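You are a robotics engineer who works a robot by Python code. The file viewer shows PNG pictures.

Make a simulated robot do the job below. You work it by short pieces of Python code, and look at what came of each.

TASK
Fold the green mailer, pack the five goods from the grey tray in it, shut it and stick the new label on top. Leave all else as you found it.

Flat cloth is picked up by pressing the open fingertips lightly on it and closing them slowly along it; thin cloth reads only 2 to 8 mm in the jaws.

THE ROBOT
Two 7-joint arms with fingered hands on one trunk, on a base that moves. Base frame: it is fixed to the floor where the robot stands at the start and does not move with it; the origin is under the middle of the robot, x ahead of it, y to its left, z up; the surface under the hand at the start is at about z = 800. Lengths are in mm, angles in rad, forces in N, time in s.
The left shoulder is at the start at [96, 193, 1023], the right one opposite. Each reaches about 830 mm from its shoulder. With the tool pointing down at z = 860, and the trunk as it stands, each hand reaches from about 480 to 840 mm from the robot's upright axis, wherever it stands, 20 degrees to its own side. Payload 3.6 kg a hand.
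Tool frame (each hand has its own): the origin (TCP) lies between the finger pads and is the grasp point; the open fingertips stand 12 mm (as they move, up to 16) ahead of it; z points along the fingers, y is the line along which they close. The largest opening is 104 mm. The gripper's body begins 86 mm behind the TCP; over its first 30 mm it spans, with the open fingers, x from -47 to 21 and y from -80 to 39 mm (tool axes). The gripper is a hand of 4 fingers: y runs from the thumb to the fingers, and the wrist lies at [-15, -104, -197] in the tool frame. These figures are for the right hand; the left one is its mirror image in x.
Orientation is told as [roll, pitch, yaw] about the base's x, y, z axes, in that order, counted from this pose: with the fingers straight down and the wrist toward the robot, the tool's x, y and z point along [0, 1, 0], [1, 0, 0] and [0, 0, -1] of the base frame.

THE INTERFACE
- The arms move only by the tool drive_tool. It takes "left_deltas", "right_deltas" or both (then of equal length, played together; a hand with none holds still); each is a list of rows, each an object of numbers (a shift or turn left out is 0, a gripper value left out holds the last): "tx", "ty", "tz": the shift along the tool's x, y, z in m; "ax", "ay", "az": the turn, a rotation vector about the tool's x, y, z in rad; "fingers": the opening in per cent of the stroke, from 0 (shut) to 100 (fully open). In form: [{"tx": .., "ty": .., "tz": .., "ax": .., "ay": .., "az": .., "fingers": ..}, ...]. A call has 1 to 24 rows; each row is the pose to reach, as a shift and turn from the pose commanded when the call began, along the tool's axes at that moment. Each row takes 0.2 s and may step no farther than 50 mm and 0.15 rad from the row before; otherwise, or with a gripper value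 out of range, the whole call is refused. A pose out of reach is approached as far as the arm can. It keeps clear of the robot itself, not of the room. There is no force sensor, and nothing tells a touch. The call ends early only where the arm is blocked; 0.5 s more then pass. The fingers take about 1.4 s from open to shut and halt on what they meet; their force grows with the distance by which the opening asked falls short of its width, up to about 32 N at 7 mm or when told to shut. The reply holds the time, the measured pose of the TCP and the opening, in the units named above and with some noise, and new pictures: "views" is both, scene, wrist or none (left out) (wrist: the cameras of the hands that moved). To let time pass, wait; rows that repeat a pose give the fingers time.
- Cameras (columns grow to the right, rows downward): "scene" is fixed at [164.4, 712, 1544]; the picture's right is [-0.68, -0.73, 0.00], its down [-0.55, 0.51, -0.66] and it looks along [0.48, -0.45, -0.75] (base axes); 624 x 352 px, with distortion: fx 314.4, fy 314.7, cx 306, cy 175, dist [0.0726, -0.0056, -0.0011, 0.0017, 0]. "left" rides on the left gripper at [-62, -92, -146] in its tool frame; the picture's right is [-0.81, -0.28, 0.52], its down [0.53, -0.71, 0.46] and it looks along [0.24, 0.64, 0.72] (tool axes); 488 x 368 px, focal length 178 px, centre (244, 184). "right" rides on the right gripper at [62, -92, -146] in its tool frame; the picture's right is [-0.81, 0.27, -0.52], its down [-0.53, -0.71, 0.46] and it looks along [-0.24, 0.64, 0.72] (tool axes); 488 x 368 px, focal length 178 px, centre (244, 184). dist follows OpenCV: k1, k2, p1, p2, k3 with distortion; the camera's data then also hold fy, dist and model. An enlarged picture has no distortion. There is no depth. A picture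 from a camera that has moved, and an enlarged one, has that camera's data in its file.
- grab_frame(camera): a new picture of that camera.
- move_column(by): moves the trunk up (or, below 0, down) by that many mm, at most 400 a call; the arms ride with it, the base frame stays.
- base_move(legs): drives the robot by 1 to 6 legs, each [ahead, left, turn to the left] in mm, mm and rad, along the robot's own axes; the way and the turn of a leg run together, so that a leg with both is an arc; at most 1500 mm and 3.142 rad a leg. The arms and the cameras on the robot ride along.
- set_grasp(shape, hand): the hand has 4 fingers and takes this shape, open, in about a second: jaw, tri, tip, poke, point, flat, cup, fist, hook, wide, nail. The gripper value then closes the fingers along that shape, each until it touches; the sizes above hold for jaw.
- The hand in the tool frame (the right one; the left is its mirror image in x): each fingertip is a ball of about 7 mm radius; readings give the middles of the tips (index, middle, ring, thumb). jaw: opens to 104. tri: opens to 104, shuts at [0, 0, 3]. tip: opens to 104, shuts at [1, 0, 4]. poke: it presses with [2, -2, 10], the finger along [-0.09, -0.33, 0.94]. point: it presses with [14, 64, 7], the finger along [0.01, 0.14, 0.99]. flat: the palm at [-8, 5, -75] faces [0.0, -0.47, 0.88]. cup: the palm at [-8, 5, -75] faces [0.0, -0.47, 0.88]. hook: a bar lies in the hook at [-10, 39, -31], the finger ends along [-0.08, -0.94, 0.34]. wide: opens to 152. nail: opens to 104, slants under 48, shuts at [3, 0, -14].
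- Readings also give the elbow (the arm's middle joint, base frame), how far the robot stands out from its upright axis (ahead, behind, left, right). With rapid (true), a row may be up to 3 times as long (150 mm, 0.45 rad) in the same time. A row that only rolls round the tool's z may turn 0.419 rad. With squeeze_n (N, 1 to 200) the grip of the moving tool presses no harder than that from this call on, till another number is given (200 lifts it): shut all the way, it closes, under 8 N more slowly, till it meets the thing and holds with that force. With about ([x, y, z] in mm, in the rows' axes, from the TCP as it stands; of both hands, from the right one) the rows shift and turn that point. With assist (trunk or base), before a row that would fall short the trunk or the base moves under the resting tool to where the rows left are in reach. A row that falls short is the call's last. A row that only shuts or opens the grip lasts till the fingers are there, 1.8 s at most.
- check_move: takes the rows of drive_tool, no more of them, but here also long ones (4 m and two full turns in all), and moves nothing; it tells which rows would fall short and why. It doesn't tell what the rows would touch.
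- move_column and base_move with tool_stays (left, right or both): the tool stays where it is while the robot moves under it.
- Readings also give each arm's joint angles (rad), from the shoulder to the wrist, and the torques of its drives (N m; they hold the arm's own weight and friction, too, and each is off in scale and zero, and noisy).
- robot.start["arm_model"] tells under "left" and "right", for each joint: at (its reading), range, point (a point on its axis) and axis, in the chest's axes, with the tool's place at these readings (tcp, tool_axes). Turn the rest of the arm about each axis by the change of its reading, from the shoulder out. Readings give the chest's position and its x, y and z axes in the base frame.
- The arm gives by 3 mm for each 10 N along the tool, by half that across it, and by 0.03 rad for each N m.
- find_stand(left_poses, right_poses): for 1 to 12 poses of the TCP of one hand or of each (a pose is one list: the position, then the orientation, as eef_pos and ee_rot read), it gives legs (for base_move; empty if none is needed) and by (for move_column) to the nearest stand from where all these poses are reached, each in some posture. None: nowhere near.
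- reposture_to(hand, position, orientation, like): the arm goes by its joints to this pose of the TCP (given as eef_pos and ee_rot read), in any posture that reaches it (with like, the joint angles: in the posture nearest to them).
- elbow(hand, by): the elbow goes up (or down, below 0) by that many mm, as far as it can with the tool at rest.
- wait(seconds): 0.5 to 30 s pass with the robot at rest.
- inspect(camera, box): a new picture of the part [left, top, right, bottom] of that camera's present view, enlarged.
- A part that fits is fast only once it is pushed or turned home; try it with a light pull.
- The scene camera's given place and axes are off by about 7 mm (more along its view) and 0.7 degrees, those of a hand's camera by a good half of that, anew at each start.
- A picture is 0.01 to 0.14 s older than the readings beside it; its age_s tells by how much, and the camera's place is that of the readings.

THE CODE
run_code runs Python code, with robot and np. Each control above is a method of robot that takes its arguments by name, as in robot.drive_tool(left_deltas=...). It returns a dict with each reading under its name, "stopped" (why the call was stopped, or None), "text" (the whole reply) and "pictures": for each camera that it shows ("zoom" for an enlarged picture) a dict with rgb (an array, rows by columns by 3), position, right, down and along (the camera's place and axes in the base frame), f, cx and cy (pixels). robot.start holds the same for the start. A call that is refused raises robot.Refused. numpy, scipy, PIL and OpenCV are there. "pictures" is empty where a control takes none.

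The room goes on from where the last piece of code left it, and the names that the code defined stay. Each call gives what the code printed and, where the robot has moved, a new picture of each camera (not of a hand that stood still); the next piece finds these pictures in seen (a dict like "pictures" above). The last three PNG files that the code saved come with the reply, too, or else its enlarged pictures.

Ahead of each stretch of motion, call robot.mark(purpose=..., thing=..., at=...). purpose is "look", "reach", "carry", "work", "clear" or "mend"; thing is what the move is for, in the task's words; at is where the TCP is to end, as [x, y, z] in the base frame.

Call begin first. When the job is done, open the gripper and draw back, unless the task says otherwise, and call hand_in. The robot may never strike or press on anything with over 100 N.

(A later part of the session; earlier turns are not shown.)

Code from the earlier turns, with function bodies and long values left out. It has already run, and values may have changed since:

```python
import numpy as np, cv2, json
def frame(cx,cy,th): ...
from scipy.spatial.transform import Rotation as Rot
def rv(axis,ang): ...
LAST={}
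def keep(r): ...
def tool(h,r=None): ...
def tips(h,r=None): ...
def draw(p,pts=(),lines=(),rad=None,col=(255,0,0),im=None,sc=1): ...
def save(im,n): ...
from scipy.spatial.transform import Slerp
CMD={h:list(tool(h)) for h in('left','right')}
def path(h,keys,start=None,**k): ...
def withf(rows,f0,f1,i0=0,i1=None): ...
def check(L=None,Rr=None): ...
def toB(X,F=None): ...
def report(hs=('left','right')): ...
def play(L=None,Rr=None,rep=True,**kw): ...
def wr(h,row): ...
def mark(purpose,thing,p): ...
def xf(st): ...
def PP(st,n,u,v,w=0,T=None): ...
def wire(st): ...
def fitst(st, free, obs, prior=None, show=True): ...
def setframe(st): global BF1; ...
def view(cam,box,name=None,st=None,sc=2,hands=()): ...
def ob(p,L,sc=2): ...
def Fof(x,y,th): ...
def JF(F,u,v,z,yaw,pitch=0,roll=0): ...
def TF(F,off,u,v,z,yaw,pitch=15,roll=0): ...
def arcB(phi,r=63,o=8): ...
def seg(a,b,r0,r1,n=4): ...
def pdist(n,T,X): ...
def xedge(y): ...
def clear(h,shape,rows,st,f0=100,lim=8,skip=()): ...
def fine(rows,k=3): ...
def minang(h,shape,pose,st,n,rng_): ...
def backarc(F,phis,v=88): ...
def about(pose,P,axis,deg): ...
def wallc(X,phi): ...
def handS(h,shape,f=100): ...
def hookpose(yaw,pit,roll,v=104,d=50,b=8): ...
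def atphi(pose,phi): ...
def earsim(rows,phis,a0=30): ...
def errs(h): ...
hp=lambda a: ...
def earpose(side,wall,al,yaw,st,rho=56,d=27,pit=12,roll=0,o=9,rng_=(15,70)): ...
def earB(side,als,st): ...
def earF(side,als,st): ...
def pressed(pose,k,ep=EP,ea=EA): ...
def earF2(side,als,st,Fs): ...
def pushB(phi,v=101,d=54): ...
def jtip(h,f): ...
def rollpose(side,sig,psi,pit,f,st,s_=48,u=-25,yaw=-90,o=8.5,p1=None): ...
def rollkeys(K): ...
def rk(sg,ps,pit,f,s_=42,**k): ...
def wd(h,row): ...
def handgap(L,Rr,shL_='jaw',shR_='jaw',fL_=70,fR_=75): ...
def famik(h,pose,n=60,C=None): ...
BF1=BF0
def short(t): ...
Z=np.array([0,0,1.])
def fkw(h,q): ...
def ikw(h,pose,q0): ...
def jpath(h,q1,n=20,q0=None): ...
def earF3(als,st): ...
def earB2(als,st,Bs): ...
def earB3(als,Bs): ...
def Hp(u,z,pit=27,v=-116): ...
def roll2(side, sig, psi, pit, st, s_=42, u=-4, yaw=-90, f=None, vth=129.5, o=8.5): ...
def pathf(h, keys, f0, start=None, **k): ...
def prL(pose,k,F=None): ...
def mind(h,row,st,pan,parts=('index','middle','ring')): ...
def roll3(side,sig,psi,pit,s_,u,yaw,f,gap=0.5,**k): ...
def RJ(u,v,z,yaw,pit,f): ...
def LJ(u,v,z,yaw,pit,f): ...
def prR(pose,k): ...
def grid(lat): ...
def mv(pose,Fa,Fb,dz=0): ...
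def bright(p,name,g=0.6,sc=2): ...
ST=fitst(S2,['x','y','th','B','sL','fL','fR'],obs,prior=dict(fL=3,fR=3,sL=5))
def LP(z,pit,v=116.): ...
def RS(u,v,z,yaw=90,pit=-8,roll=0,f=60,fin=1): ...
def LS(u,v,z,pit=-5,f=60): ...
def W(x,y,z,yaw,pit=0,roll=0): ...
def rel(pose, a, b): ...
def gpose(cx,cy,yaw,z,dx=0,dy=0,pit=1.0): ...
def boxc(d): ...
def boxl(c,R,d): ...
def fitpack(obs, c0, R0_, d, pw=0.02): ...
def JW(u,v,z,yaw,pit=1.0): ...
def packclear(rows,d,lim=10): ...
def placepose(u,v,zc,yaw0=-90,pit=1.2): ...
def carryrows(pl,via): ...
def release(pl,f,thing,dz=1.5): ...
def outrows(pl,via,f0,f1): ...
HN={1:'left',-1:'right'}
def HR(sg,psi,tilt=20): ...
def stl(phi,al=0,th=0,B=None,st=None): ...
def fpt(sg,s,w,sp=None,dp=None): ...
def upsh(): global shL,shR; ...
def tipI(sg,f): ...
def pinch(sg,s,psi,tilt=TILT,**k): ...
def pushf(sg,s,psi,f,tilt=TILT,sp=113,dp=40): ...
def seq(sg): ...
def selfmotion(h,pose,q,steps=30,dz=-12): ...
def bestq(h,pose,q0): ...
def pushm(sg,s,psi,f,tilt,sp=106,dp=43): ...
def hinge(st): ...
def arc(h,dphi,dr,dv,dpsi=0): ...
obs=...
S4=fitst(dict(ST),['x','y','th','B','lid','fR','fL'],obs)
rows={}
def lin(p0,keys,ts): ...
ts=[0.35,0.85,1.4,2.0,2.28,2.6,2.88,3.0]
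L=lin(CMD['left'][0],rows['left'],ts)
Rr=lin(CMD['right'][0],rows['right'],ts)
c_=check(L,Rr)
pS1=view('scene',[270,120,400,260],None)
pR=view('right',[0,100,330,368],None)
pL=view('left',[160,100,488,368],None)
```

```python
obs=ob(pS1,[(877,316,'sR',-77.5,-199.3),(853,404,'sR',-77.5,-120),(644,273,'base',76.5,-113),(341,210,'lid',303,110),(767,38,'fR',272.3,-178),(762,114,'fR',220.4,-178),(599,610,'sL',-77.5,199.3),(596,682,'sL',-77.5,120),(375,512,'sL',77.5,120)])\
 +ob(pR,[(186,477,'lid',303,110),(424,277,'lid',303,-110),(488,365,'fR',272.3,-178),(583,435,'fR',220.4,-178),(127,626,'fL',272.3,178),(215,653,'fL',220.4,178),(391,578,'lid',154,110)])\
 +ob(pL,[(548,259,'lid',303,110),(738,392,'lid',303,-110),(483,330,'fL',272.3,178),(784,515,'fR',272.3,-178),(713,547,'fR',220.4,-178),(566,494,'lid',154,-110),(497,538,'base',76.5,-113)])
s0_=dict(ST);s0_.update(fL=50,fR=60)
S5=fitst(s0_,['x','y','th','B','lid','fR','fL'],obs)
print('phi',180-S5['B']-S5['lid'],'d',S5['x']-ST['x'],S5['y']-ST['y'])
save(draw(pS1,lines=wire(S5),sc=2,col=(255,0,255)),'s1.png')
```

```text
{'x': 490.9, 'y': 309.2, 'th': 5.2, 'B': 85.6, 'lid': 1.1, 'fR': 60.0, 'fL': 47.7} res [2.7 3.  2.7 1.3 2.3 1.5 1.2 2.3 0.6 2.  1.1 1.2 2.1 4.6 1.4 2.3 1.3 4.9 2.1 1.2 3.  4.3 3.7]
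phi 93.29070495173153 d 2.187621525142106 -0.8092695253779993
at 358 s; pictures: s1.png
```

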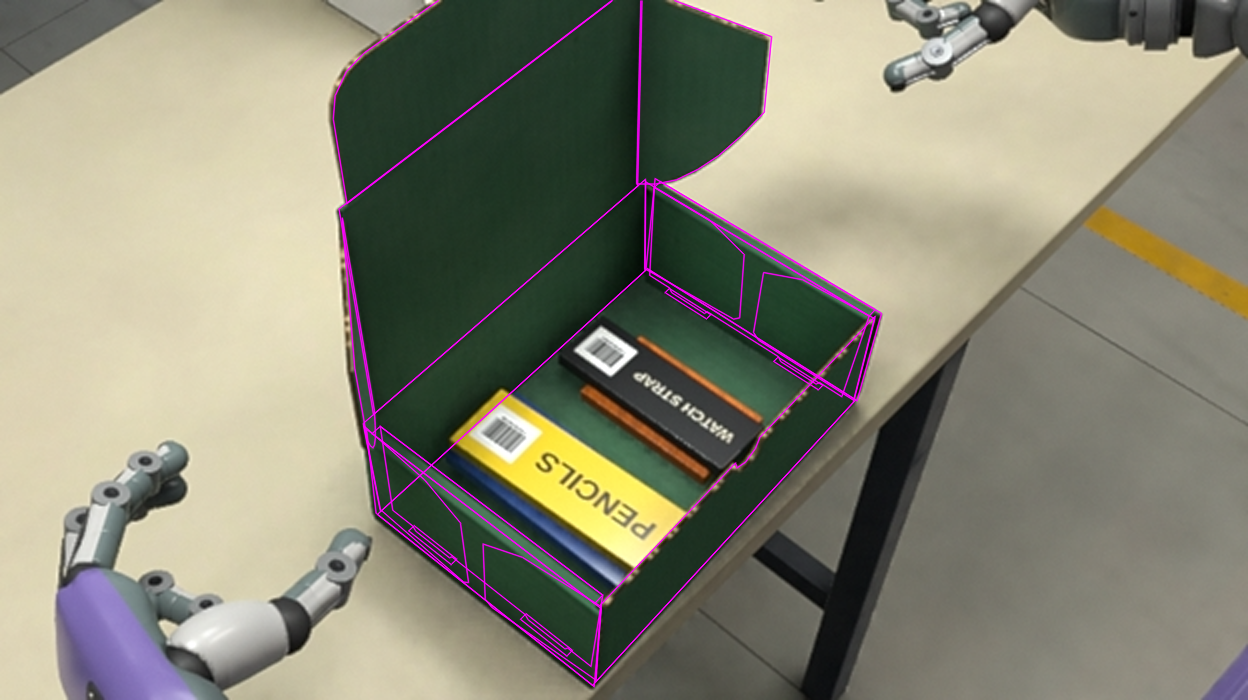

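```python
ST.update({k:S5[k] for k in('x','y','th','B','lid','fL','fR')});setframe(ST)
PHI=180-ST['B']-ST['lid']
def lidR(st):
    return rv(BF1[2],np.radians(180-st['B']-st['lid']-90))
def sand(sg,al,d,psi,gap,st=None,s=92,tilt=15,out=0):
    st=dict(st or ST);st['fL']=st['fR']=al
    T=PP(st,'fL' if sg>0 else 'fR',154+s,sg*(109+d),-8.7)+sg*out*BF1[2]
    Rl,tl=xf(st)['lid'];n=(T-tl)@Rl[:,2]
    R=lidR(st)@HR(sg,psi,tilt);D=(n+8.7+gap)/np.cos(np.radians(psi));f=max(0,(D-15)/1.035)
    return T-R@[0,-(8+0.515*f),2.7],R,f
SK={1:[(47.7,60,-20,11,22),(47.7,60,-20,10,2),(58,52,-20,9,0),(72,46,-20,8,0),(88,43,-20,5,0),(102,42,-19,2,0)],
   -1:[(60,55,-20,9,22),(60,55,-20,9,2),(69,50,-20,9,0),(83,46,-20,8,0),(98,43,-20,5,0),(107,42,-19,2,0)]}
S2K=[(115,42,-16,1.5),(130,42,-11,1),(145,42,-6,0.5),(160,42,-2,0),(176,42,0,0)]
RW={}
for sg in(1,-1):
    h=HN[sg];RW[h]=[sand(sg,a,d,psi,gap,out=o) for a,d,psi,gap,o in SK[sg]]+[sand(sg,*k) for k in S2K]
    print(h,[(toB(r[0]).round().tolist(),round(r[2])) for r in RW[h]])
    q=np.array(LAST[h+'_joint angles'])
    La=path(h,[RW[h][0][:2]],v=30)
    for r in La+RW[h]: q,e=ikw(h,r[:2],q)
    print(len(La),clear(h,'jaw',withf(La,100,50),ST,100,lim=20))
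    for i in(0,5,10): print(i,wd(h,RW[h][i]));famik(h,RW[h][i][:2],n=40)
```

```text
left [([80.0, 170.0, 173.0], 45), ([79.0, 150.0, 173.0], 44), ([78.0, 136.0, 173.0], 44), ([77.0, 123.0, 173.0], 45), ([75.0, 111.0, 173.0], 43), ([73.0, 102.0, 173.0], 40), ([73.0, 94.0, 173.0], 38), ([75.0, 87.0, 173.0], 32), ([78.0, 80.0, 173.0], 25), ([81.0, 75.0, 172.0], 16), ([87.0, 70.0, 172.0], 5)]
7 thumb-fL:15.7@6
0 473
   0.27 [ 0.88  0.14  0.44  1.53  1.33 -1.74  0.27] [-207.  285.  126.]
   0.88 [ 0.81  0.72 -0.22  1.53  1.98 -1.11  0.22] [-234.  434.  181.]
   0.35 [ 1.07  1.02 -0.81  1.53  2.51 -0.82 -0.06] [-218.  486.  259.]
   0.03 [ 1.95  1.08 -2.08  1.53 -2.83 -0.74 -0.72] [-170.  490.  368.]
   0.03 [ 2.13 -0.11  2.36  1.53 -1.05 -1.98 -1.17] [-52. 201. 407.]
   0.18 [-0.78  2.38  0.27  1.53 -2.12 -1.01 -1.16] [-116.  430.  444.]
   0.13 [ 0.88  0.12  0.46  1.53 -1.83  1.76 -2.88] [-205.  280.  126.]
   0.03 [ 1.2   1.07 -1.02  1.53 -0.47  0.77  2.97] [-211.  493.  280.]
   0.45 [ 1.78  1.11 -1.84  1.53  0.12  0.72  2.55] [-181.  495.  348.]
   0.03 [-1.12  2.08  0.95  1.53  0.39  0.76  2.36] [-165.  486.  377.]
   0.32 [ 2.06  1.04 -2.25  1.53  0.44  0.76  2.33] [-162.  484.  382.]
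   0.10 [-1.05  2.11  0.85  1.53  0.48  0.77  2.3 ] [-159.  482.  387.]
   0.03 [ 2.13 -0.11  2.36  1.53  2.1   1.98  1.97] [-52. 201. 407.]
   0.03 [ 2.22  0.95 -2.53  1.53  0.69  0.84  2.17] [-144.  468.  410.]
   0.03 [2.22 0.01 2.54 1.53 1.92 1.83 1.9 ] [-51. 233. 434.]
5 447
   0.47 [ 0.79  0.11  0.25  1.66  1.32 -1.54  0.37] [-228.  273.  113.]
   0.03 [ 1.01 -0.29  0.73  1.66  0.85 -1.98  0.14] [-190.  155.  148.]
   0.85 [ 0.81  0.64 -0.3   1.66  1.82 -0.97  0.37] [-231.  411.  165.]
   0.23 [ 1.29  1.01 -1.16  1.66  2.63 -0.54 -0.1 ] [-193.  479.  277.]
   0.03 [ 1.85  1.02 -1.93  1.66 -2.83 -0.51 -0.73] [-158.  477.  352.]
   0.05 [ 2.14 -0.32  2.37  1.66 -0.88 -1.96 -1.14] [-67. 138. 410.]
   0.23 [ 0.79  0.11  0.25  1.66 -1.82  1.54 -2.78] [-228.  272.  113.]
   0.17 [ 0.87  0.76 -0.47  1.66 -1.17  0.84 -2.83] [-224.  437.  190.]
   0.03 [ 1.35  1.03 -1.25  1.66 -0.42  0.52  2.97] [-189.  481.  287.]
   0.45 [ 1.97  0.99 -2.11  1.66  0.5   0.54  2.26] [-149.  472.  370.]
   0.03 [-1.12  2.17  0.96  1.66  0.58  0.56  2.21] [-145.  469.  378.]
   0.09 [ 2.2  -0.25  2.48  1.66  2.16  1.88  1.94] [-63. 156. 427.]
10 391
   0.26 [ 0.67 -0.14  0.29  1.93  0.94 -1.38  0.49] [-272.  199.   98.]
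   0.59 [ 0.85  0.84 -0.65  1.93  1.25 -0.38  1.1 ] [-235.  453.  199.]
   0.59 [ 1.29  1.03 -1.25  1.93  0.49 -0.08  2.09] [-196.  482.  277.]
   0.44 [ 1.36  1.04 -1.34  1.93  0.04 -0.07  2.56] [-191.  483.  287.]
   0.18 [ 1.51  1.05 -1.54  1.93 -0.8  -0.11 -2.82] [-181.  483.  307.]
   0.19 [-0.84  2.38  0.53  1.93 -1.23 -0.65 -1.98] [-111.  427.  435.]
   0.46 [ 0.62  0.06  0.13  1.93 -2.1   1.19 -2.53] [-278.  258.   93.]
   0.49 [ 1.23  1.02 -1.18  1.93 -2.38  0.11 -1.35] [-200.  481.  269.]
   0.05 [ 1.31  1.03 -1.29  1.93 -2.81  0.08 -0.88] [-194.  482.  281.]
   0.03 [ 1.41  1.04 -1.4   1.93  2.83  0.08 -0.21] [-188.  483.  293.]
right [([76.0, -157.0, 173.0], 48), ([76.0, -137.0, 173.0], 48), ([76.0, -126.0, 173.0], 48), ([75.0, -114.0, 173.0], 49), ([74.0, -103.0, 173.0], 45), ([73.0, -98.0, 173.0], 40), ([73.0, -94.0, 173.0], 38), ([75.0, -87.0, 173.0], 32), ([78.0, -80.0, 173.0], 25), ([81.0, -75.0, 172.0], 16), ([87.0, -70.0, 172.0], 5)]
9 thumb-fR:17.2@7
0 535
   0.06 [ 1.14  0.11  0.54  1.16  1.15 -1.95  0.06] [-187. -209.  172.]
   0.36 [ 1.05  0.39  0.08  1.16  1.63 -1.64  0.12] [-223. -277.  173.]
   0.65 [ 1.1   0.66 -0.4   1.16  2.08 -1.35  0.03] [-240. -338.  209.]
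   0.24 [ 1.37  0.88 -1.07  1.16  2.62 -1.13 -0.2 ] [-236. -381.  274.]
   0.03 [ 1.97  0.86 -2.17  1.16 -2.83 -1.09 -0.66] [-197. -380.  366.]
   0.03 [ 2.04 -0.02  2.33  1.16 -1.1  -1.98 -1.02] [ -87. -184.  382.]
   0.03 [ 1.33  0.86 -0.99  1.16 -0.58  1.15  2.97] [-238. -377.  265.]
   0.40 [ 1.82  0.91 -1.89  1.16  0.09  1.06  2.6 ] [-211. -387.  343.]
   0.20 [ 2.06  0.81 -2.37  1.16  0.47  1.12  2.39] [-187. -372.  382.]
   0.14 [-1.01  2.39  0.59  1.16  0.63  1.16  2.31] [-175. -362.  397.]
5 505
   0.34 [ 0.98  0.18  0.21  1.35  1.42 -1.67  0.22] [-225. -219.  145.]
   0.74 [ 1.    0.55 -0.3   1.35  1.9  -1.27  0.18] [-248. -311.  178.]
   0.31 [ 1.32  0.86 -1.06  1.35  2.55 -0.93 -0.11] [-239. -377.  263.]
   0.03 [ 1.97  0.86 -2.12  1.35 -2.83 -0.87 -0.68] [-196. -379.  367.]
   0.08 [ 0.97  0.2   0.18  1.35 -1.7   1.64 -2.92] [-227. -225.  145.]
   0.04 [ 1.    0.57 -0.32  1.35 -1.22  1.26 -2.97] [-248. -314.  180.]
   0.03 [ 1.4   0.89 -1.18  1.35 -0.49  0.9   2.97] [-235. -381.  276.]
   0.31 [ 2.04  0.82 -2.26  1.35  0.44  0.89  2.38] [-188. -373.  381.]
   0.08 [ 2.15 -0.12  2.48  1.35  1.98  1.86  2.02] [ -84. -148.  412.]
10 440
   0.43 [ 0.79  0.03  0.25  1.7   1.16 -1.44  0.41] [-268. -169.  110.]
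   0.81 [ 0.82  0.62 -0.35  1.7   1.65 -0.81  0.53] [-294. -324.  163.]
   0.81 [ 1.05  0.88 -0.8   1.7   2.03 -0.49  0.39] [-281. -380.  229.]
   0.31 [ 1.34  0.99 -1.23  1.7   2.56 -0.32  0.01] [-263. -400.  280.]
   0.03 [ 1.72  1.01 -1.75  1.7  -2.83 -0.29 -0.73] [-239. -404.  333.]
   0.47 [ 1.97  0.96 -2.1   1.7  -2.32 -0.37 -1.14] [-220. -398.  370.]
   0.13 [-0.83  2.44  0.46  1.7  -1.74 -0.71 -1.46] [-172. -354.  441.]
   0.31 [ 0.78  0.11  0.18  1.7  -1.92  1.36 -2.69] [-275. -191.  110.]
   0.06 [ 0.95 -0.31  0.63  1.7  -2.32  1.77 -2.94] [-224.  -79.  140.]
   0.39 [ 0.78  0.5  -0.21  1.7  -1.6   0.94 -2.61] [-294. -296.  143.]
   0.27 [ 1.02  0.86 -0.75  1.7  -1.15  0.51 -2.73] [-282. -376.  222.]
   0.03 [ 1.44  1.01 -1.37  1.7  -0.36  0.29  2.97] [-257. -403.  295.]
   0.44 [ 1.64  1.01 -1.64  1.7   0.12  0.28  2.57] [-245. -405.  323.]
   0.54 [ 1.92  0.97 -2.03  1.7   0.74  0.35  2.06] [-224. -400.  362.]
at 358 s; pictures: none, as the robot has not moved
```

```python
PRE={}
for sg in(1,-1):
    h=HN[sg];P_=(RW[h][0][0]+sg*14*BF1[2],RW[h][0][1])
    q,e=ikw(h,P_,np.array([0.85,0.68,-0.2,1.5,1.95,-1.15,0.2]));rows=jpath(h,q,n=24);PRE[h]=(P_,q)
    print(h,q.round(2),round(e,4),toB(fkw(h,q)[2][3]).round())
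    print(np.array([toB(r[0]) for r in rows[::3]]).round().tolist())
    print(clear(h,'jaw',rows,ST,70,lim=40));print('open:',clear(h,'jaw',[P_+(None,)],ST,100,lim=40))
```

```text
left [ 0.8   0.71 -0.17  1.5   1.98 -1.16  0.21] 0.0 [-236.  433.  179.]
[[29.0, 226.0, 175.0], [47.0, 195.0, 170.0], [62.0, 165.0, 171.0], [75.0, 140.0, 176.0], [84.0, 125.0, 183.0], [91.0, 122.0, 190.0], [93.0, 134.0, 191.0], [89.0, 160.0, 184.0]]
thumb-fL:-10.9@13 index-fL:24.4@10 index-lid:24@10 middle-lid:29.8@11 middle-fL:30.2@11 ring-lid:37.4@11 ring-fL:37.8@11 thumb-lid:37.8@15
open: thumb-fL:38.5@0
right [ 1.09  0.63 -0.3   1.11  2.01 -1.44  0.03] 0.0 [-237. -332.  205.]
[[14.0, -217.0, 173.0], [42.0, -263.0, 141.0], [59.0, -290.0, 113.0], [69.0, -296.0, 91.0], [76.0, -283.0, 81.0], [80.0, -256.0, 87.0], [82.0, -223.0, 108.0], [80.0, -190.0, 144.0]]
ring-table:39.7@13 thumb-fR:31@23
open: thumb-fR:36.7@0
at 358 s; pictures: none, as the robot has not moved
```

```python
mark('mend','lid flaps of the mailer',RW['right'][0][0])
r=keep(robot.elbow(hand='right',by=-110));print(r['stopped'],LAST['right_joint angles'],toB(np.array(LAST['right_elbow'])))
for h in('left','right'):
    print(clear(h,'jaw',[tuple(CMD[h])+(None,)],ST,100,lim=30))
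    keep(robot.set_grasp(shape='jaw',hand=h))
report()
S2K=[(115,42,-16,1.5),(130,42,-12,1),(145,42,-8,0.5),(160,42,-5,0),(176,42,-4,0)]
AP={}
for sg in(1,-1):
    h=HN[sg];CMD[h]=list(tool(h));RW[h]=[sand(sg,a,d,psi,gap,out=o) for a,d,psi,gap,o in SK[sg]]+[sand(sg,*k) for k in S2K]
    AP[h]=withf(path(h,[RW[h][0][:2]],v=30,w=0.13,n=9),100,RW[h][0][2],1,-2)
    print(clear(h,'jaw',AP[h],ST,100,lim=20))
print(check(AP['left']+RW['left'],AP['right']+RW['right']))
```

```text
None [0.148, 0.81, 0.192, 2.098, 1.384, -0.506, 0.833] [-454.76544096 -363.06179223  181.9       ]


left tcpB [ 28.  227.3 175.7] err [ 0.8 -0.   0.1] [-0.001  0.001 -0.001] gap 97.0 tips [[-6.5, 58.4, 3.0], [10.7, 58.5, 5.2], [27.8, 59.2, 0.1], [0.2, -59.5, 0.7]]
   tipsB [[85.2, 240.0, 180.9], [84.3, 243.1, 163.9], [82.0, 253.0, 149.2], [-28.6, 209.0, 175.4]]
   q [1.826, 1.552, -2.039, 2.222, 1.976, 0.37, 0.632] tau [5.83, 1.65, 6.23, 0.21, -0.17, 0.82, -0.12] elbowB [-308.  548.  375.]
right tcpB [  13.5 -215.3  174.3] err [0.8 0.5 0.5] [ 0.003 -0.005 -0.   ] gap 97.6 tips [[6.2, 58.6, 3.0], [-10.6, 59.4, 4.3], [-28.8, 53.3, 1.5], [0.0, -58.0, 1.2]]
   tipsB [[67.8, -237.9, 179.5], [66.8, -241.7, 163.1], [57.7, -246.3, 146.6], [-37.5, -187.8, 173.7]]
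   q [0.148, 0.812, 0.188, 2.098, 1.382, -0.503, 0.834] tau [7.7, 7.4, 8.18, 4.02, 0.08, 1.19, -0.08] elbowB [-453. -365.  183.]
t 361.0 chest [90.8, 325.9, 1202.8]
thumb-fL:16@8
thumb-fR:17.8@7
every row is in reach
at 362 s; pictures: scene, right, left
```

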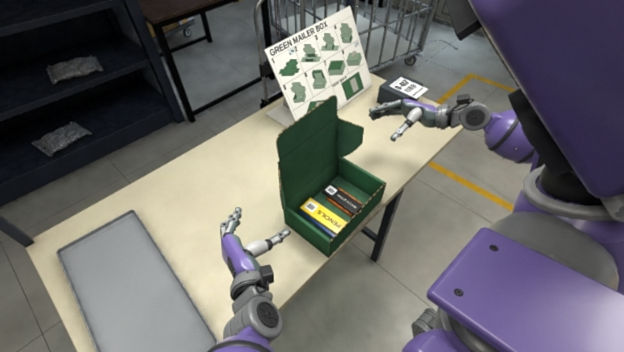

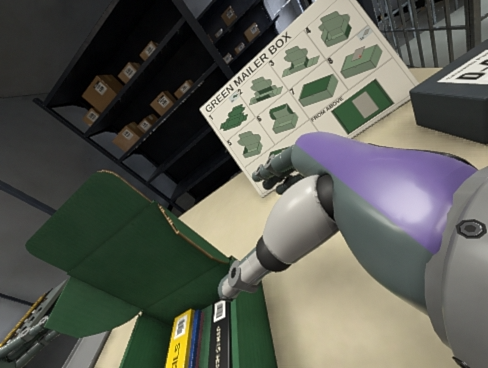

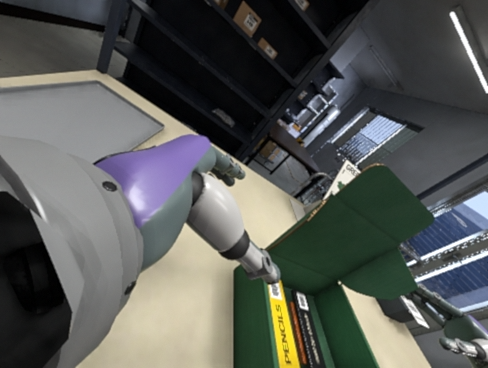

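```python
mark('reach','lid flaps of the mailer',RW['left'][1][0]);play(AP['left'],AP['right'],squeeze_n=14)
keep(robot.wait(seconds=0.5));report()
pS=view('scene',[250,90,410,270],'s.png',ST,hands=['left','right'])
pR=view('right',[40,60,400,368],'r.png',ST,hands=['right'])
pL=view('left',[88,60,448,368],'l.png',ST,hands=['left'])
```

```text
left tcpB [ 79.3 168.9 172.4] err [-0.3 -0.7 -0.2] [0.002 0.004 0.002] gap 45.1 tips [[-5.5, 30.4, 3.3], [10.9, 30.1, 4.0], [28.1, 30.5, 0.3], [0.2, -30.1, 3.4]]
   tipsB [[106.6, 154.2, 175.2], [106.5, 157.7, 159.1], [108.7, 165.2, 143.3], [49.9, 176.1, 173.1]]
   q [2.021, 1.058, -2.187, 1.532, 0.391, 0.749, 2.368] tau [12.64, -0.4, 6.6, -1.65, 0.72, 0.66, -0.16] elbowB [-167.  487.  378.]
right tcpB [  75.6 -158.6  172.7] err [-0.6 -1.4 -0.1] [ 0.004  0.005 -0.   ] gap 49.8 tips [[5.2, 30.6, 4.6], [-11.1, 32.2, 3.7], [-28.1, 33.7, 1.2], [0.0, -33.6, 3.0]]
   tipsB [[102.6, -142.7, 174.9], [104.8, -146.9, 159.2], [107.6, -152.7, 143.2], [43.0, -167.4, 173.9]]
   q [1.075, 0.611, -0.293, 1.152, 1.99, -1.412, 0.061] tau [20.13, 5.75, 6.88, 4.35, 0.61, 0.51, -0.03] elbowB [-238. -327.  199.]
t 364.3 chest [90.5, 325.9, 1203.4]
left tcpB [ 79.5 169.  172.6] err [-0.1 -0.6  0. ] [0.001 0.003 0.004] gap 46.5 tips [[-5.5, 30.4, 3.3], [11.4, 30.7, 4.0], [28.1, 30.5, 0.3], [0.0, -31.5, 2.5]]
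   tipsB [[106.8, 154.4, 175.4], [107.4, 157.8, 158.8], [108.9, 165.3, 143.6], [49.1, 177.4, 173.8]]
   q [2.021, 1.059, -2.187, 1.534, 0.391, 0.747, 2.367] tau [12.69, -0.03, 6.92, -1.67, 0.64, 0.72, -0.11] elbowB [-167.  487.  378.]
right tcpB [  75.8 -158.9  172.6] err [-0.4 -1.7 -0.2] [ 0.     0.007 -0.002] gap 50.1 tips [[6.8, 30.5, 3.6], [-11.1, 32.2, 3.7], [-28.1, 33.7, 1.2], [0.0, -33.6, 3.0]]
   tipsB [[103.0, -143.6, 176.5], [105.0, -147.3, 159.0], [107.7, -153.2, 143.0], [43.2, -167.6, 173.9]]
   q [1.073, 0.613, -0.293, 1.154, 1.988, -1.41, 0.063] tau [20.15, 5.81, 6.77, 4.35, 0.7, 0.45, -0.04] elbowB [-238. -329.  200.]
t 364.8 chest [90.7, 325.9, 1203.4]
at 365 s; pictures: scene, right, left, s.png, r.png, l.png
```

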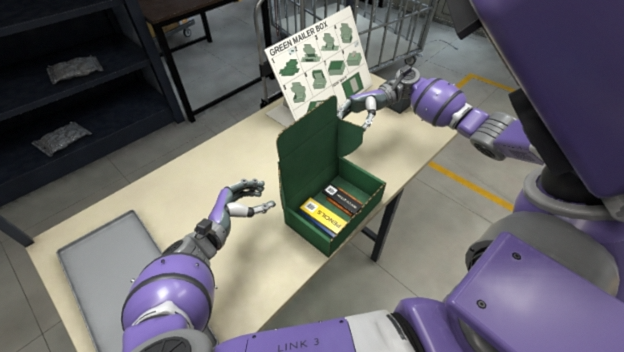

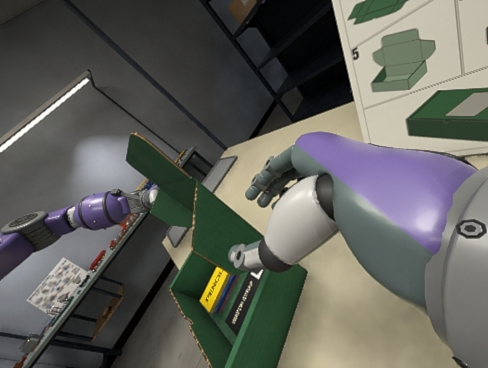

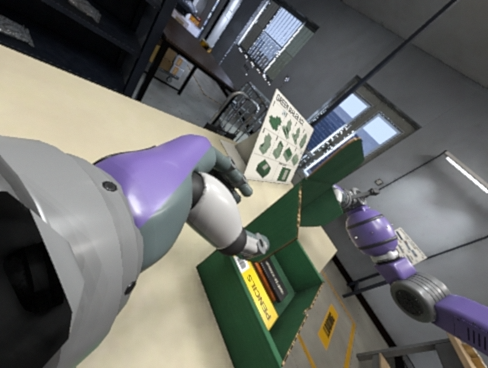

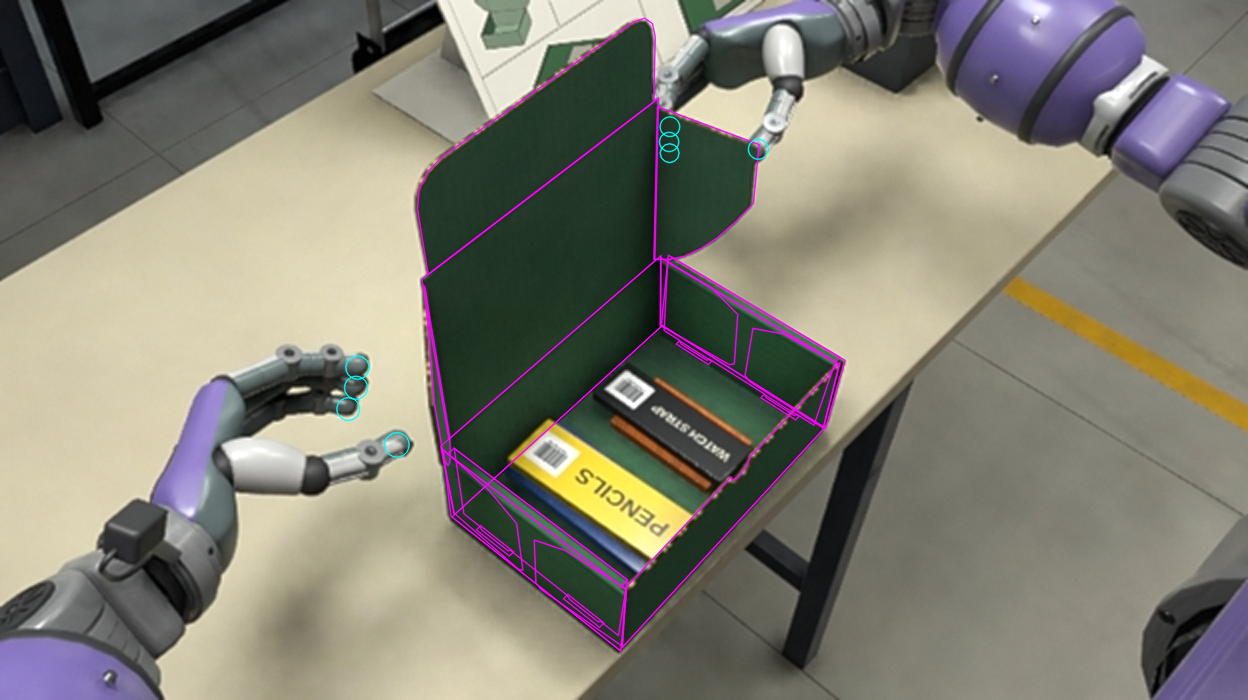

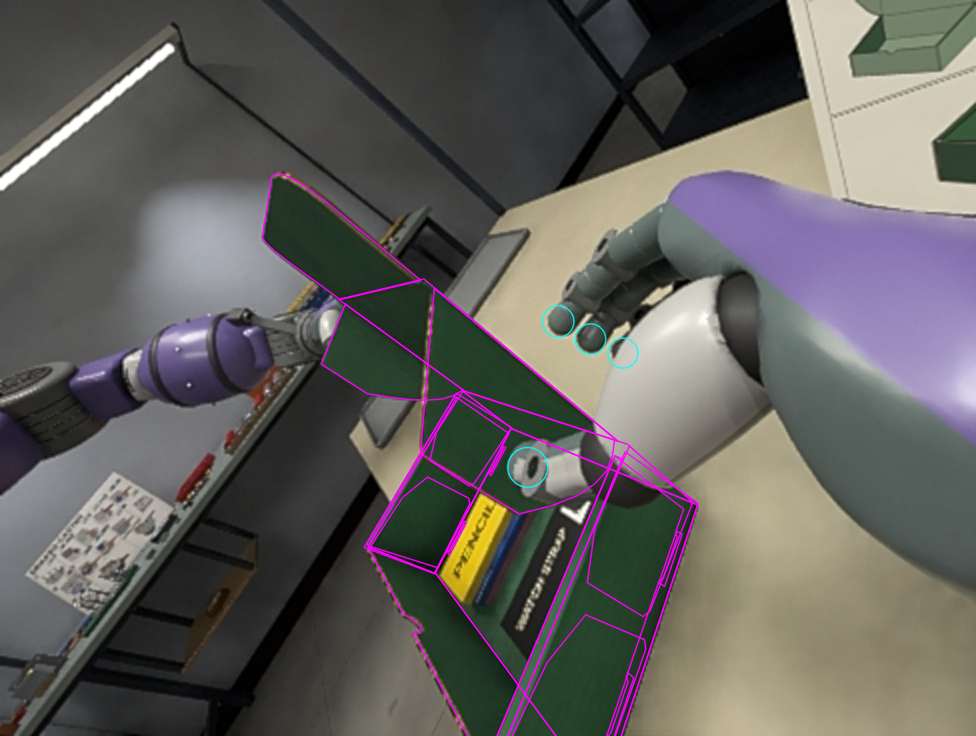

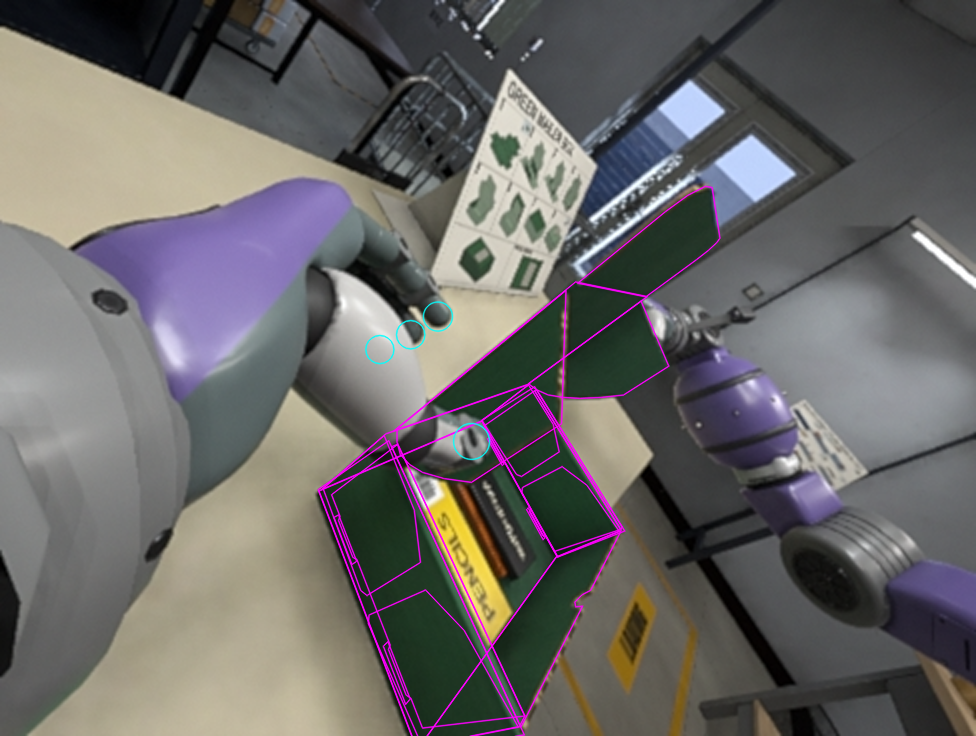

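```python
def sub(rows,i0,i1,ts):
    P=np.array([r[0] for r in rows]);sl=Slerp(np.arange(len(rows)),Rot.from_matrix([r[1] for r in rows]))
    return [(np.array([np.interp(t,np.arange(len(rows)),P[:,j]) for j in range(3)]),sl(t).as_matrix(),None) for t in ts]
ts=[0.45,1.0,1.8,2.7,3.6,4.4,5.0]
rows={h:sub(RW[h],0,5,ts) for h in RW}
for h in rows: rows[h][-2]=rows[h][-2][:2]+(40,)
c_=check(rows['left'],rows['right']);assert 'short' not in c_
mark('work','lid flaps of the mailer',RW['left'][-1][0]);play(rows['left'],rows['right'])
s_=dict(ST);s_.update(fL=102,fR=107)
pS=view('scene',[250,90,410,270],'s.png',s_,hands=['left','right'])
pR=view('right',[40,60,400,368],'r.png',s_,hands=['right'])
pL=view('left',[88,60,448,368],'l.png',s_,hands=['left'])
```

```text
left tcpB [ 72.7 102.  172.6] err [-0.3  0.1 -0.4] [-0.002  0.003 -0.   ] gap 40.1 tips [[-5.8, 29.0, 3.9], [11.2, 26.7, 3.7], [27.9, 27.9, 0.1], [1.3, -28.9, 3.0]]
   tipsB [[98.6, 87.6, 175.6], [96.9, 92.7, 159.3], [99.7, 99.6, 143.9], [44.4, 109.0, 172.3]]
   q [1.96, 0.991, -2.087, 1.658, 0.471, 0.538, 2.29] tau [12.78, -1.04, 7.54, -0.61, 0.47, 1.0, -0.14] elbowB [-150.  471.  367.]
right tcpB [  72.  -100.   171.6] err [-0.9 -1.9 -1.4] [0.001 0.006 0.002] gap 34.7 tips [[5.4, 22.2, 2.9], [-10.7, 23.9, 2.9], [-28.0, 21.4, -0.5], [-0.5, -18.5, 1.1]]
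   tipsB [[91.8, -88.8, 174.8], [93.8, -92.2, 159.1], [93.0, -100.3, 143.3], [54.2, -105.2, 171.9]]
   q [1.004, 0.565, -0.319, 1.346, 1.92, -1.267, 0.178] tau [19.47, 4.04, 6.55, 4.59, 0.78, 0.53, -0.08] elbowB [-250. -315.  180.]
t 366.6 chest [90.7, 325.9, 1203.4]
at 367 s; pictures: scene, right, left, s.png, r.png, l.png
```

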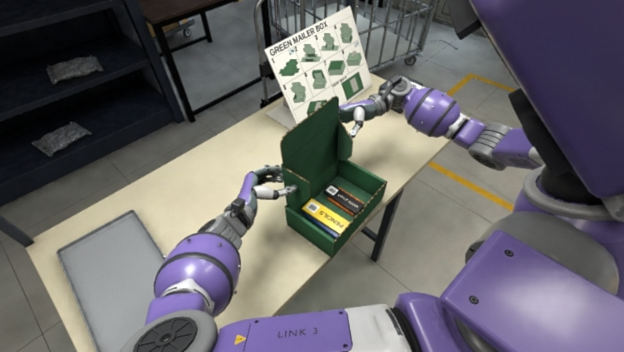

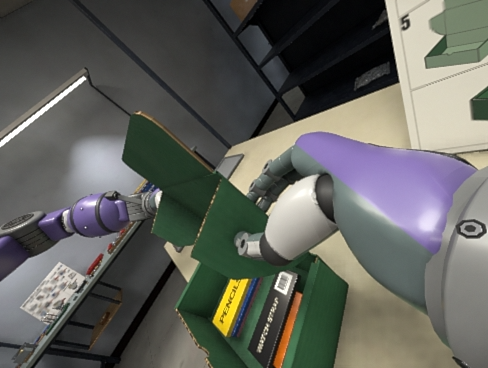

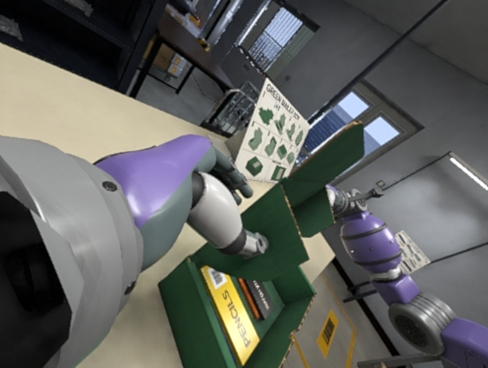

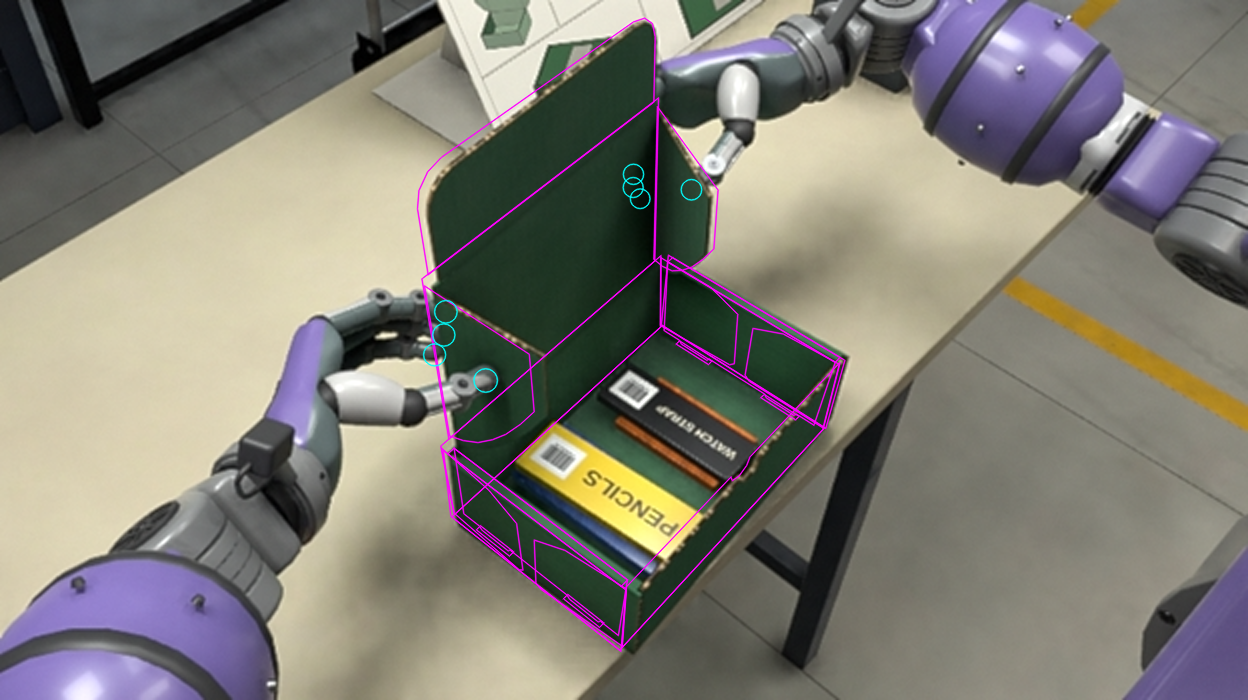

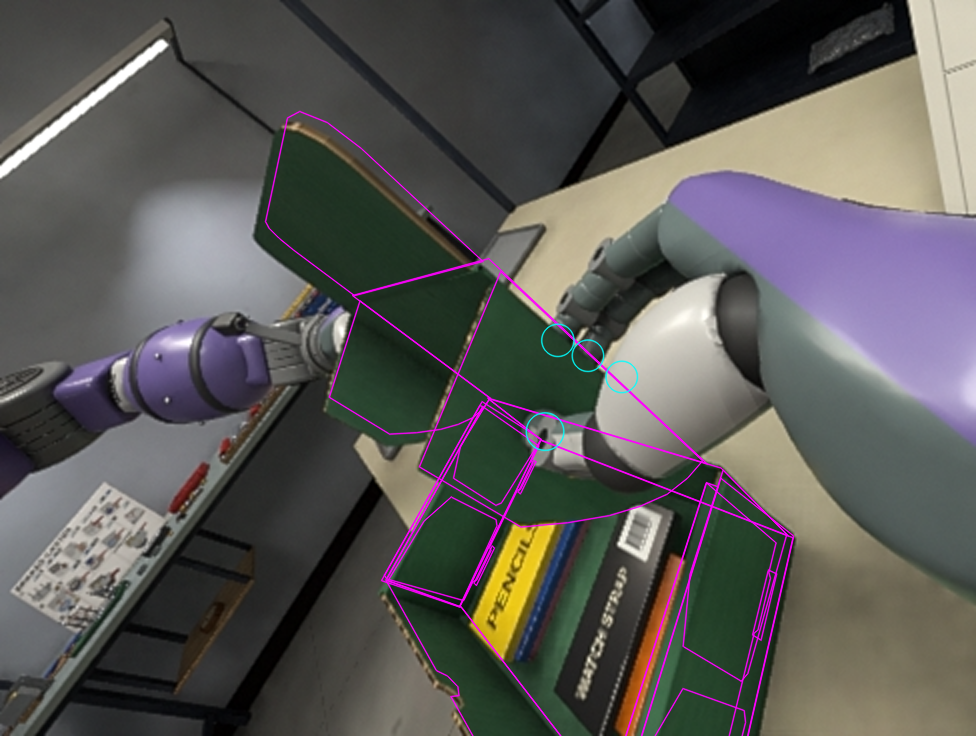

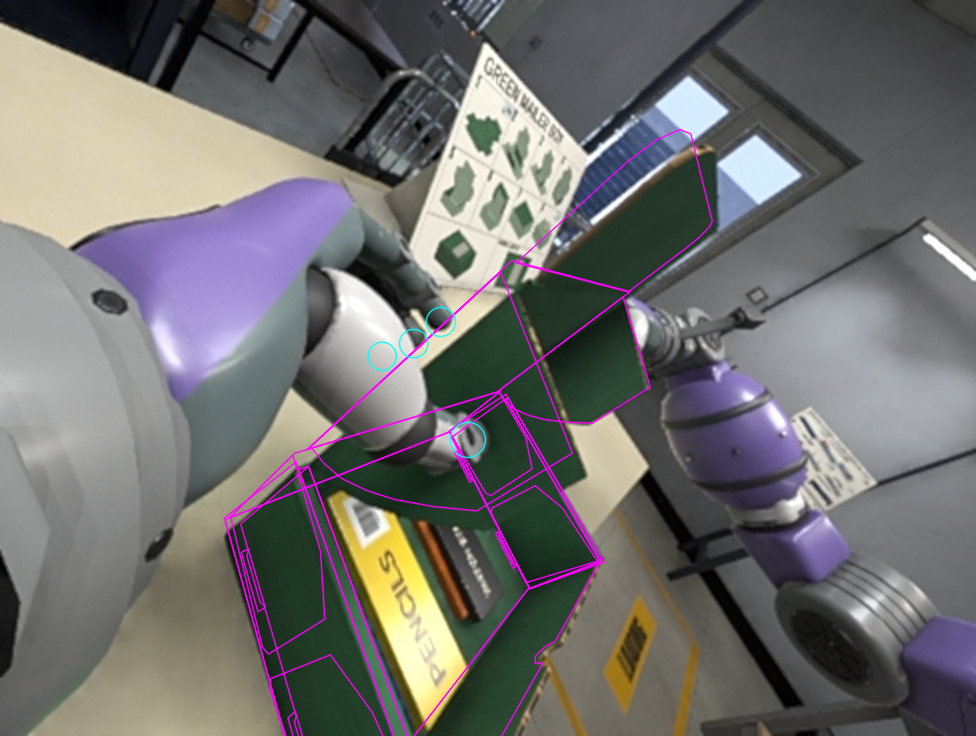

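```python
ts=[5.7,6.5,7.3,8.1,8.9,9.6,10.0];fs=[None,None,32,None,20,None,8]
rows={h:[r[:2]+(f,) for r,f in zip(sub(RW[h],0,0,ts),fs)] for h in RW}
for h in rows: rows[h].append(rows[h][-1][:2]+(0,))
c_=check(rows['left'],rows['right']);assert 'short' not in c_
play(rows['left'],rows['right'],squeeze_n=16)
s_=dict(ST);s_.update(fL=176,fR=176)
pS=view('scene',[250,90,410,270],'s.png',s_,hands=['left','right'])
pR=view('right',[40,60,400,368],None,s_,hands=['right']);bright(pR,'r.png')
pL=view('left',[88,60,448,368],None,s_,hands=['left']);bright(pL,'l.png')
```

```text
left tcpB [ 86.7  68.3 172.8] err [-0.2 -1.3  0.6] [ 0.003  0.001 -0.003] gap 19.9 tips [[-6.2, 13.0, 2.0], [11.3, 14.2, 3.4], [27.5, 12.6, -0.7], [-0.9, -10.7, 1.5]]
   tipsB [[99.7, 63.8, 177.5], [100.1, 67.0, 160.2], [98.3, 75.3, 145.7], [75.9, 67.4, 173.9]]
   q [1.518, 1.033, -1.52, 1.864, 0.754, 0.051, 1.902] tau [11.77, 3.11, 8.41, 0.28, 0.12, 0.97, -0.1] elbowB [-177.  482.  305.]
right tcpB [ 86.6 -69.8 171.8] err [-0.4 -0.3 -0.4] [0.    0.006 0.002] gap 18.3 tips [[5.7, 10.7, 1.5], [-10.7, 12.0, 2.9], [-27.9, 11.1, 0.2], [0.3, -9.3, 0.4]]
   tipsB [[97.3, -66.1, 176.2], [97.8, -68.9, 160.0], [96.4, -76.0, 144.1], [77.3, -70.0, 172.6]]
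   q [0.857, 0.583, -0.323, 1.628, 1.703, -0.915, 0.443] tau [17.69, 4.34, 7.1, 4.3, 0.35, 0.67, -0.09] elbowB [-282. -316.  161.]
t 369.4 chest [90.8, 325.9, 1203.4]
at 370 s; pictures: scene, right, left, s.png, r.png, l.png
```

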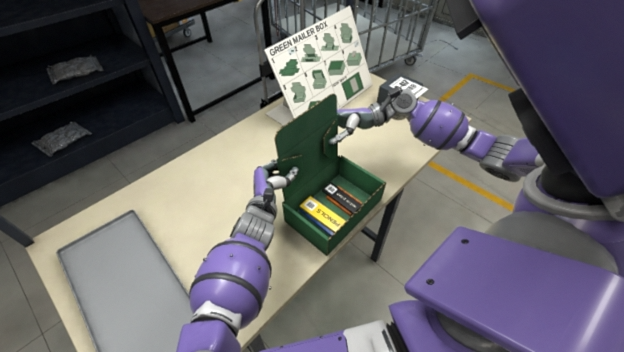

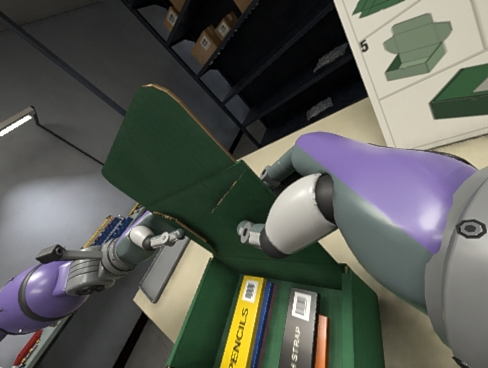

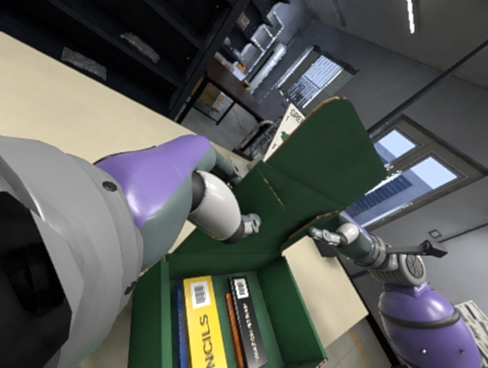

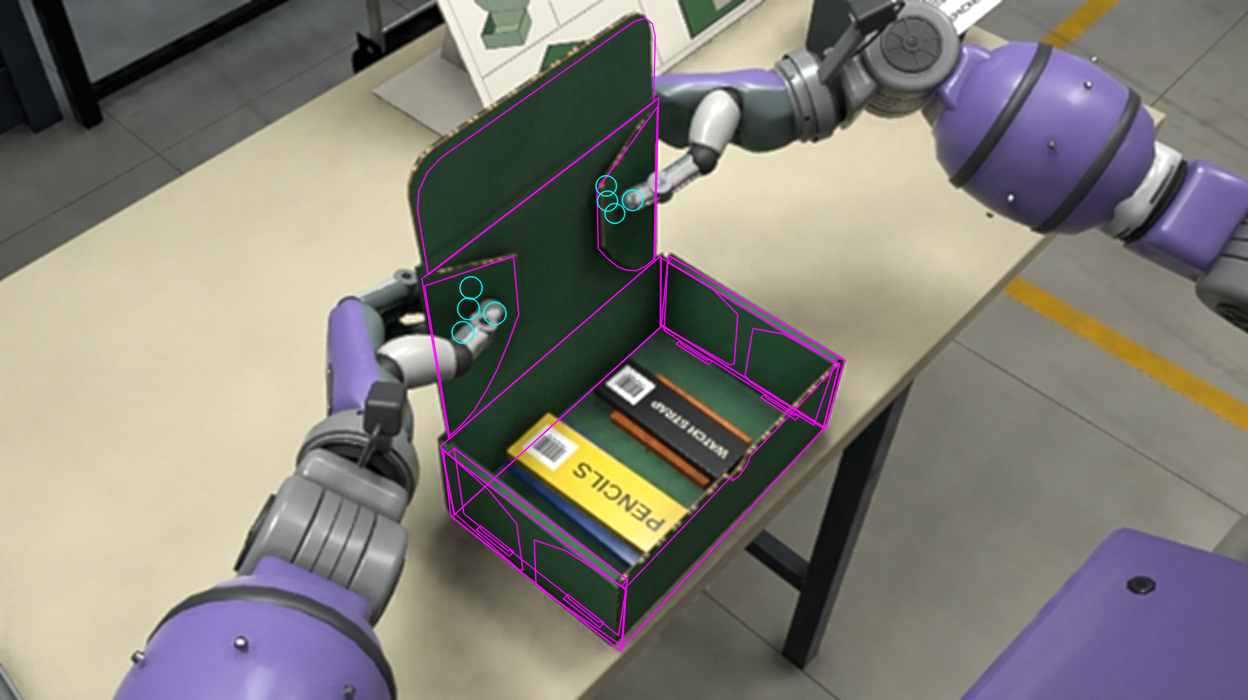

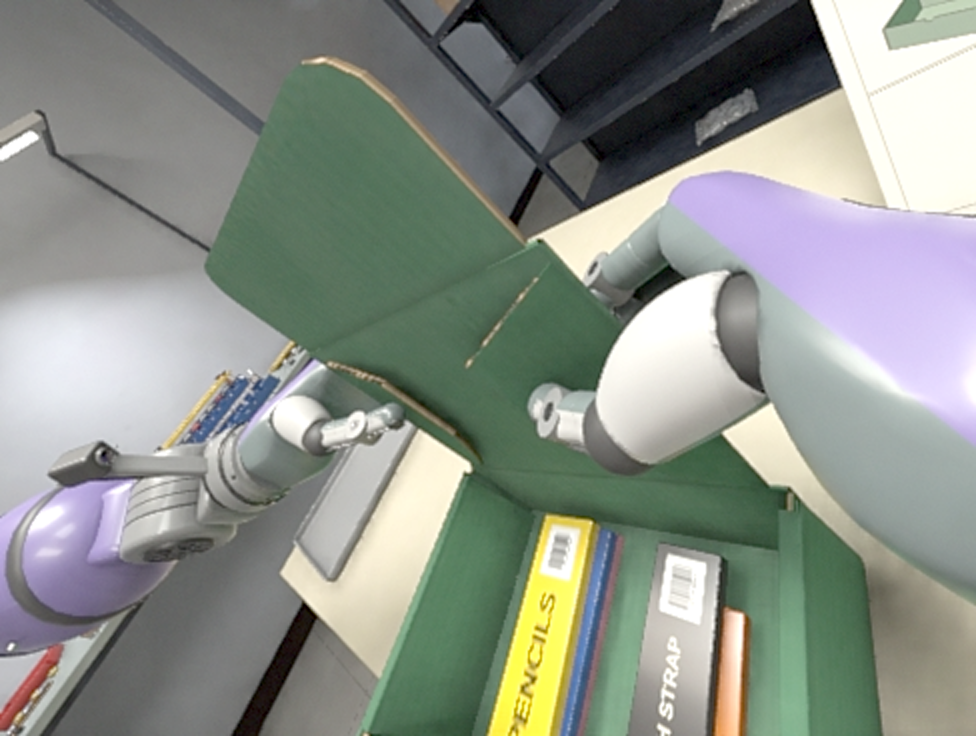

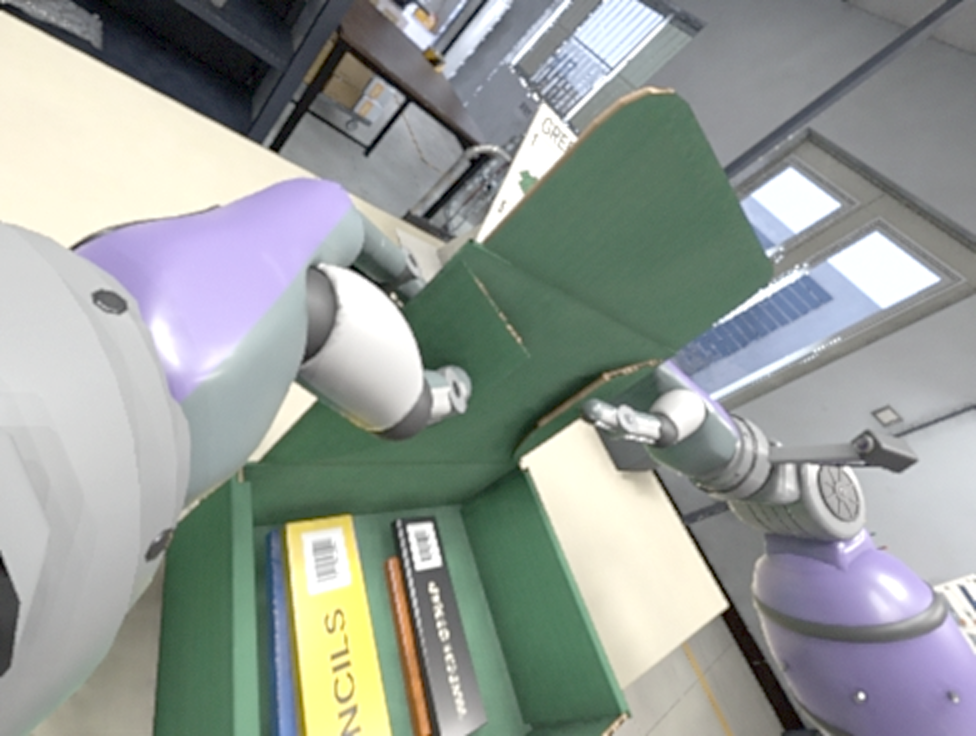

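```python
Fa=BF1;Fb=frame(ST['x']+21,ST['y']+3,np.radians(ST['th']-3))
rows={}
for h in('left','right'):
    P_=mv(tuple(CMD[h]),Fa,Fb)
    rows[h]=[tuple(CMD[h])+(0,)]+path(h,[P_],v=8,n=5,blend=0)
c_=check(rows['left'],rows['right']);assert 'short' not in c_
mark('mend','green mailer',rows['left'][-1][0]);play(rows['left'],rows['right'],squeeze_n=30)
ST.update(x=ST['x']+21+3,y=ST['y']+3,th=ST['th']-3,fL=174,fR=174);setframe(ST)
pS1=view('scene',[270,120,400,260],'s.png',ST)
pR=view('right',[40,60,400,368],'r.png',ST)
pL=view('left',[88,60,448,368],'l.png',ST)
```

```text
left tcpB [113.   65.7 171.1] err [ 1.3 -0.1 -1.1] [0.003 0.005 0.004] gap 6.9 tips [[-7.0, 9.4, 3.2], [11.4, 9.0, 2.2], [27.7, 8.5, -0.9], [-1.7, -8.4, 0.6]]
   tipsB [[122.1, 59.7, 176.4], [121.3, 65.6, 159.0], [120.8, 72.9, 144.1], [104.7, 65.7, 173.1]]
   q [1.759, 0.955, -1.796, 1.719, 0.724, 0.197, 2.037] tau [13.58, 0.22, 8.57, 0.78, 0.2, 1.51, -0.13] elbowB [-144.  462.  334.]
right tcpB [104.  -73.7 171.1] err [-0.4 -0.8 -1.1] [0.001 0.003 0.002] gap 6.3 tips [[4.7, 8.5, 2.6], [-12.0, 7.4, 2.7], [-28.1, 6.5, -1.4], [1.0, -10.2, 2.8]]
   tipsB [[112.6, -69.8, 174.5], [110.7, -74.0, 158.4], [109.0, -82.1, 143.9], [93.8, -71.0, 172.0]]
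   q [0.878, 0.567, -0.326, 1.597, 1.669, -0.88, 0.466] tau [18.31, 3.61, 6.49, 4.76, 0.38, 0.82, -0.01] elbowB [-276. -312.  162.]
t 371.3 chest [90.6, 325.9, 1203.4]
at 372 s; pictures: scene, right, left, s.png, r.png, l.png
```

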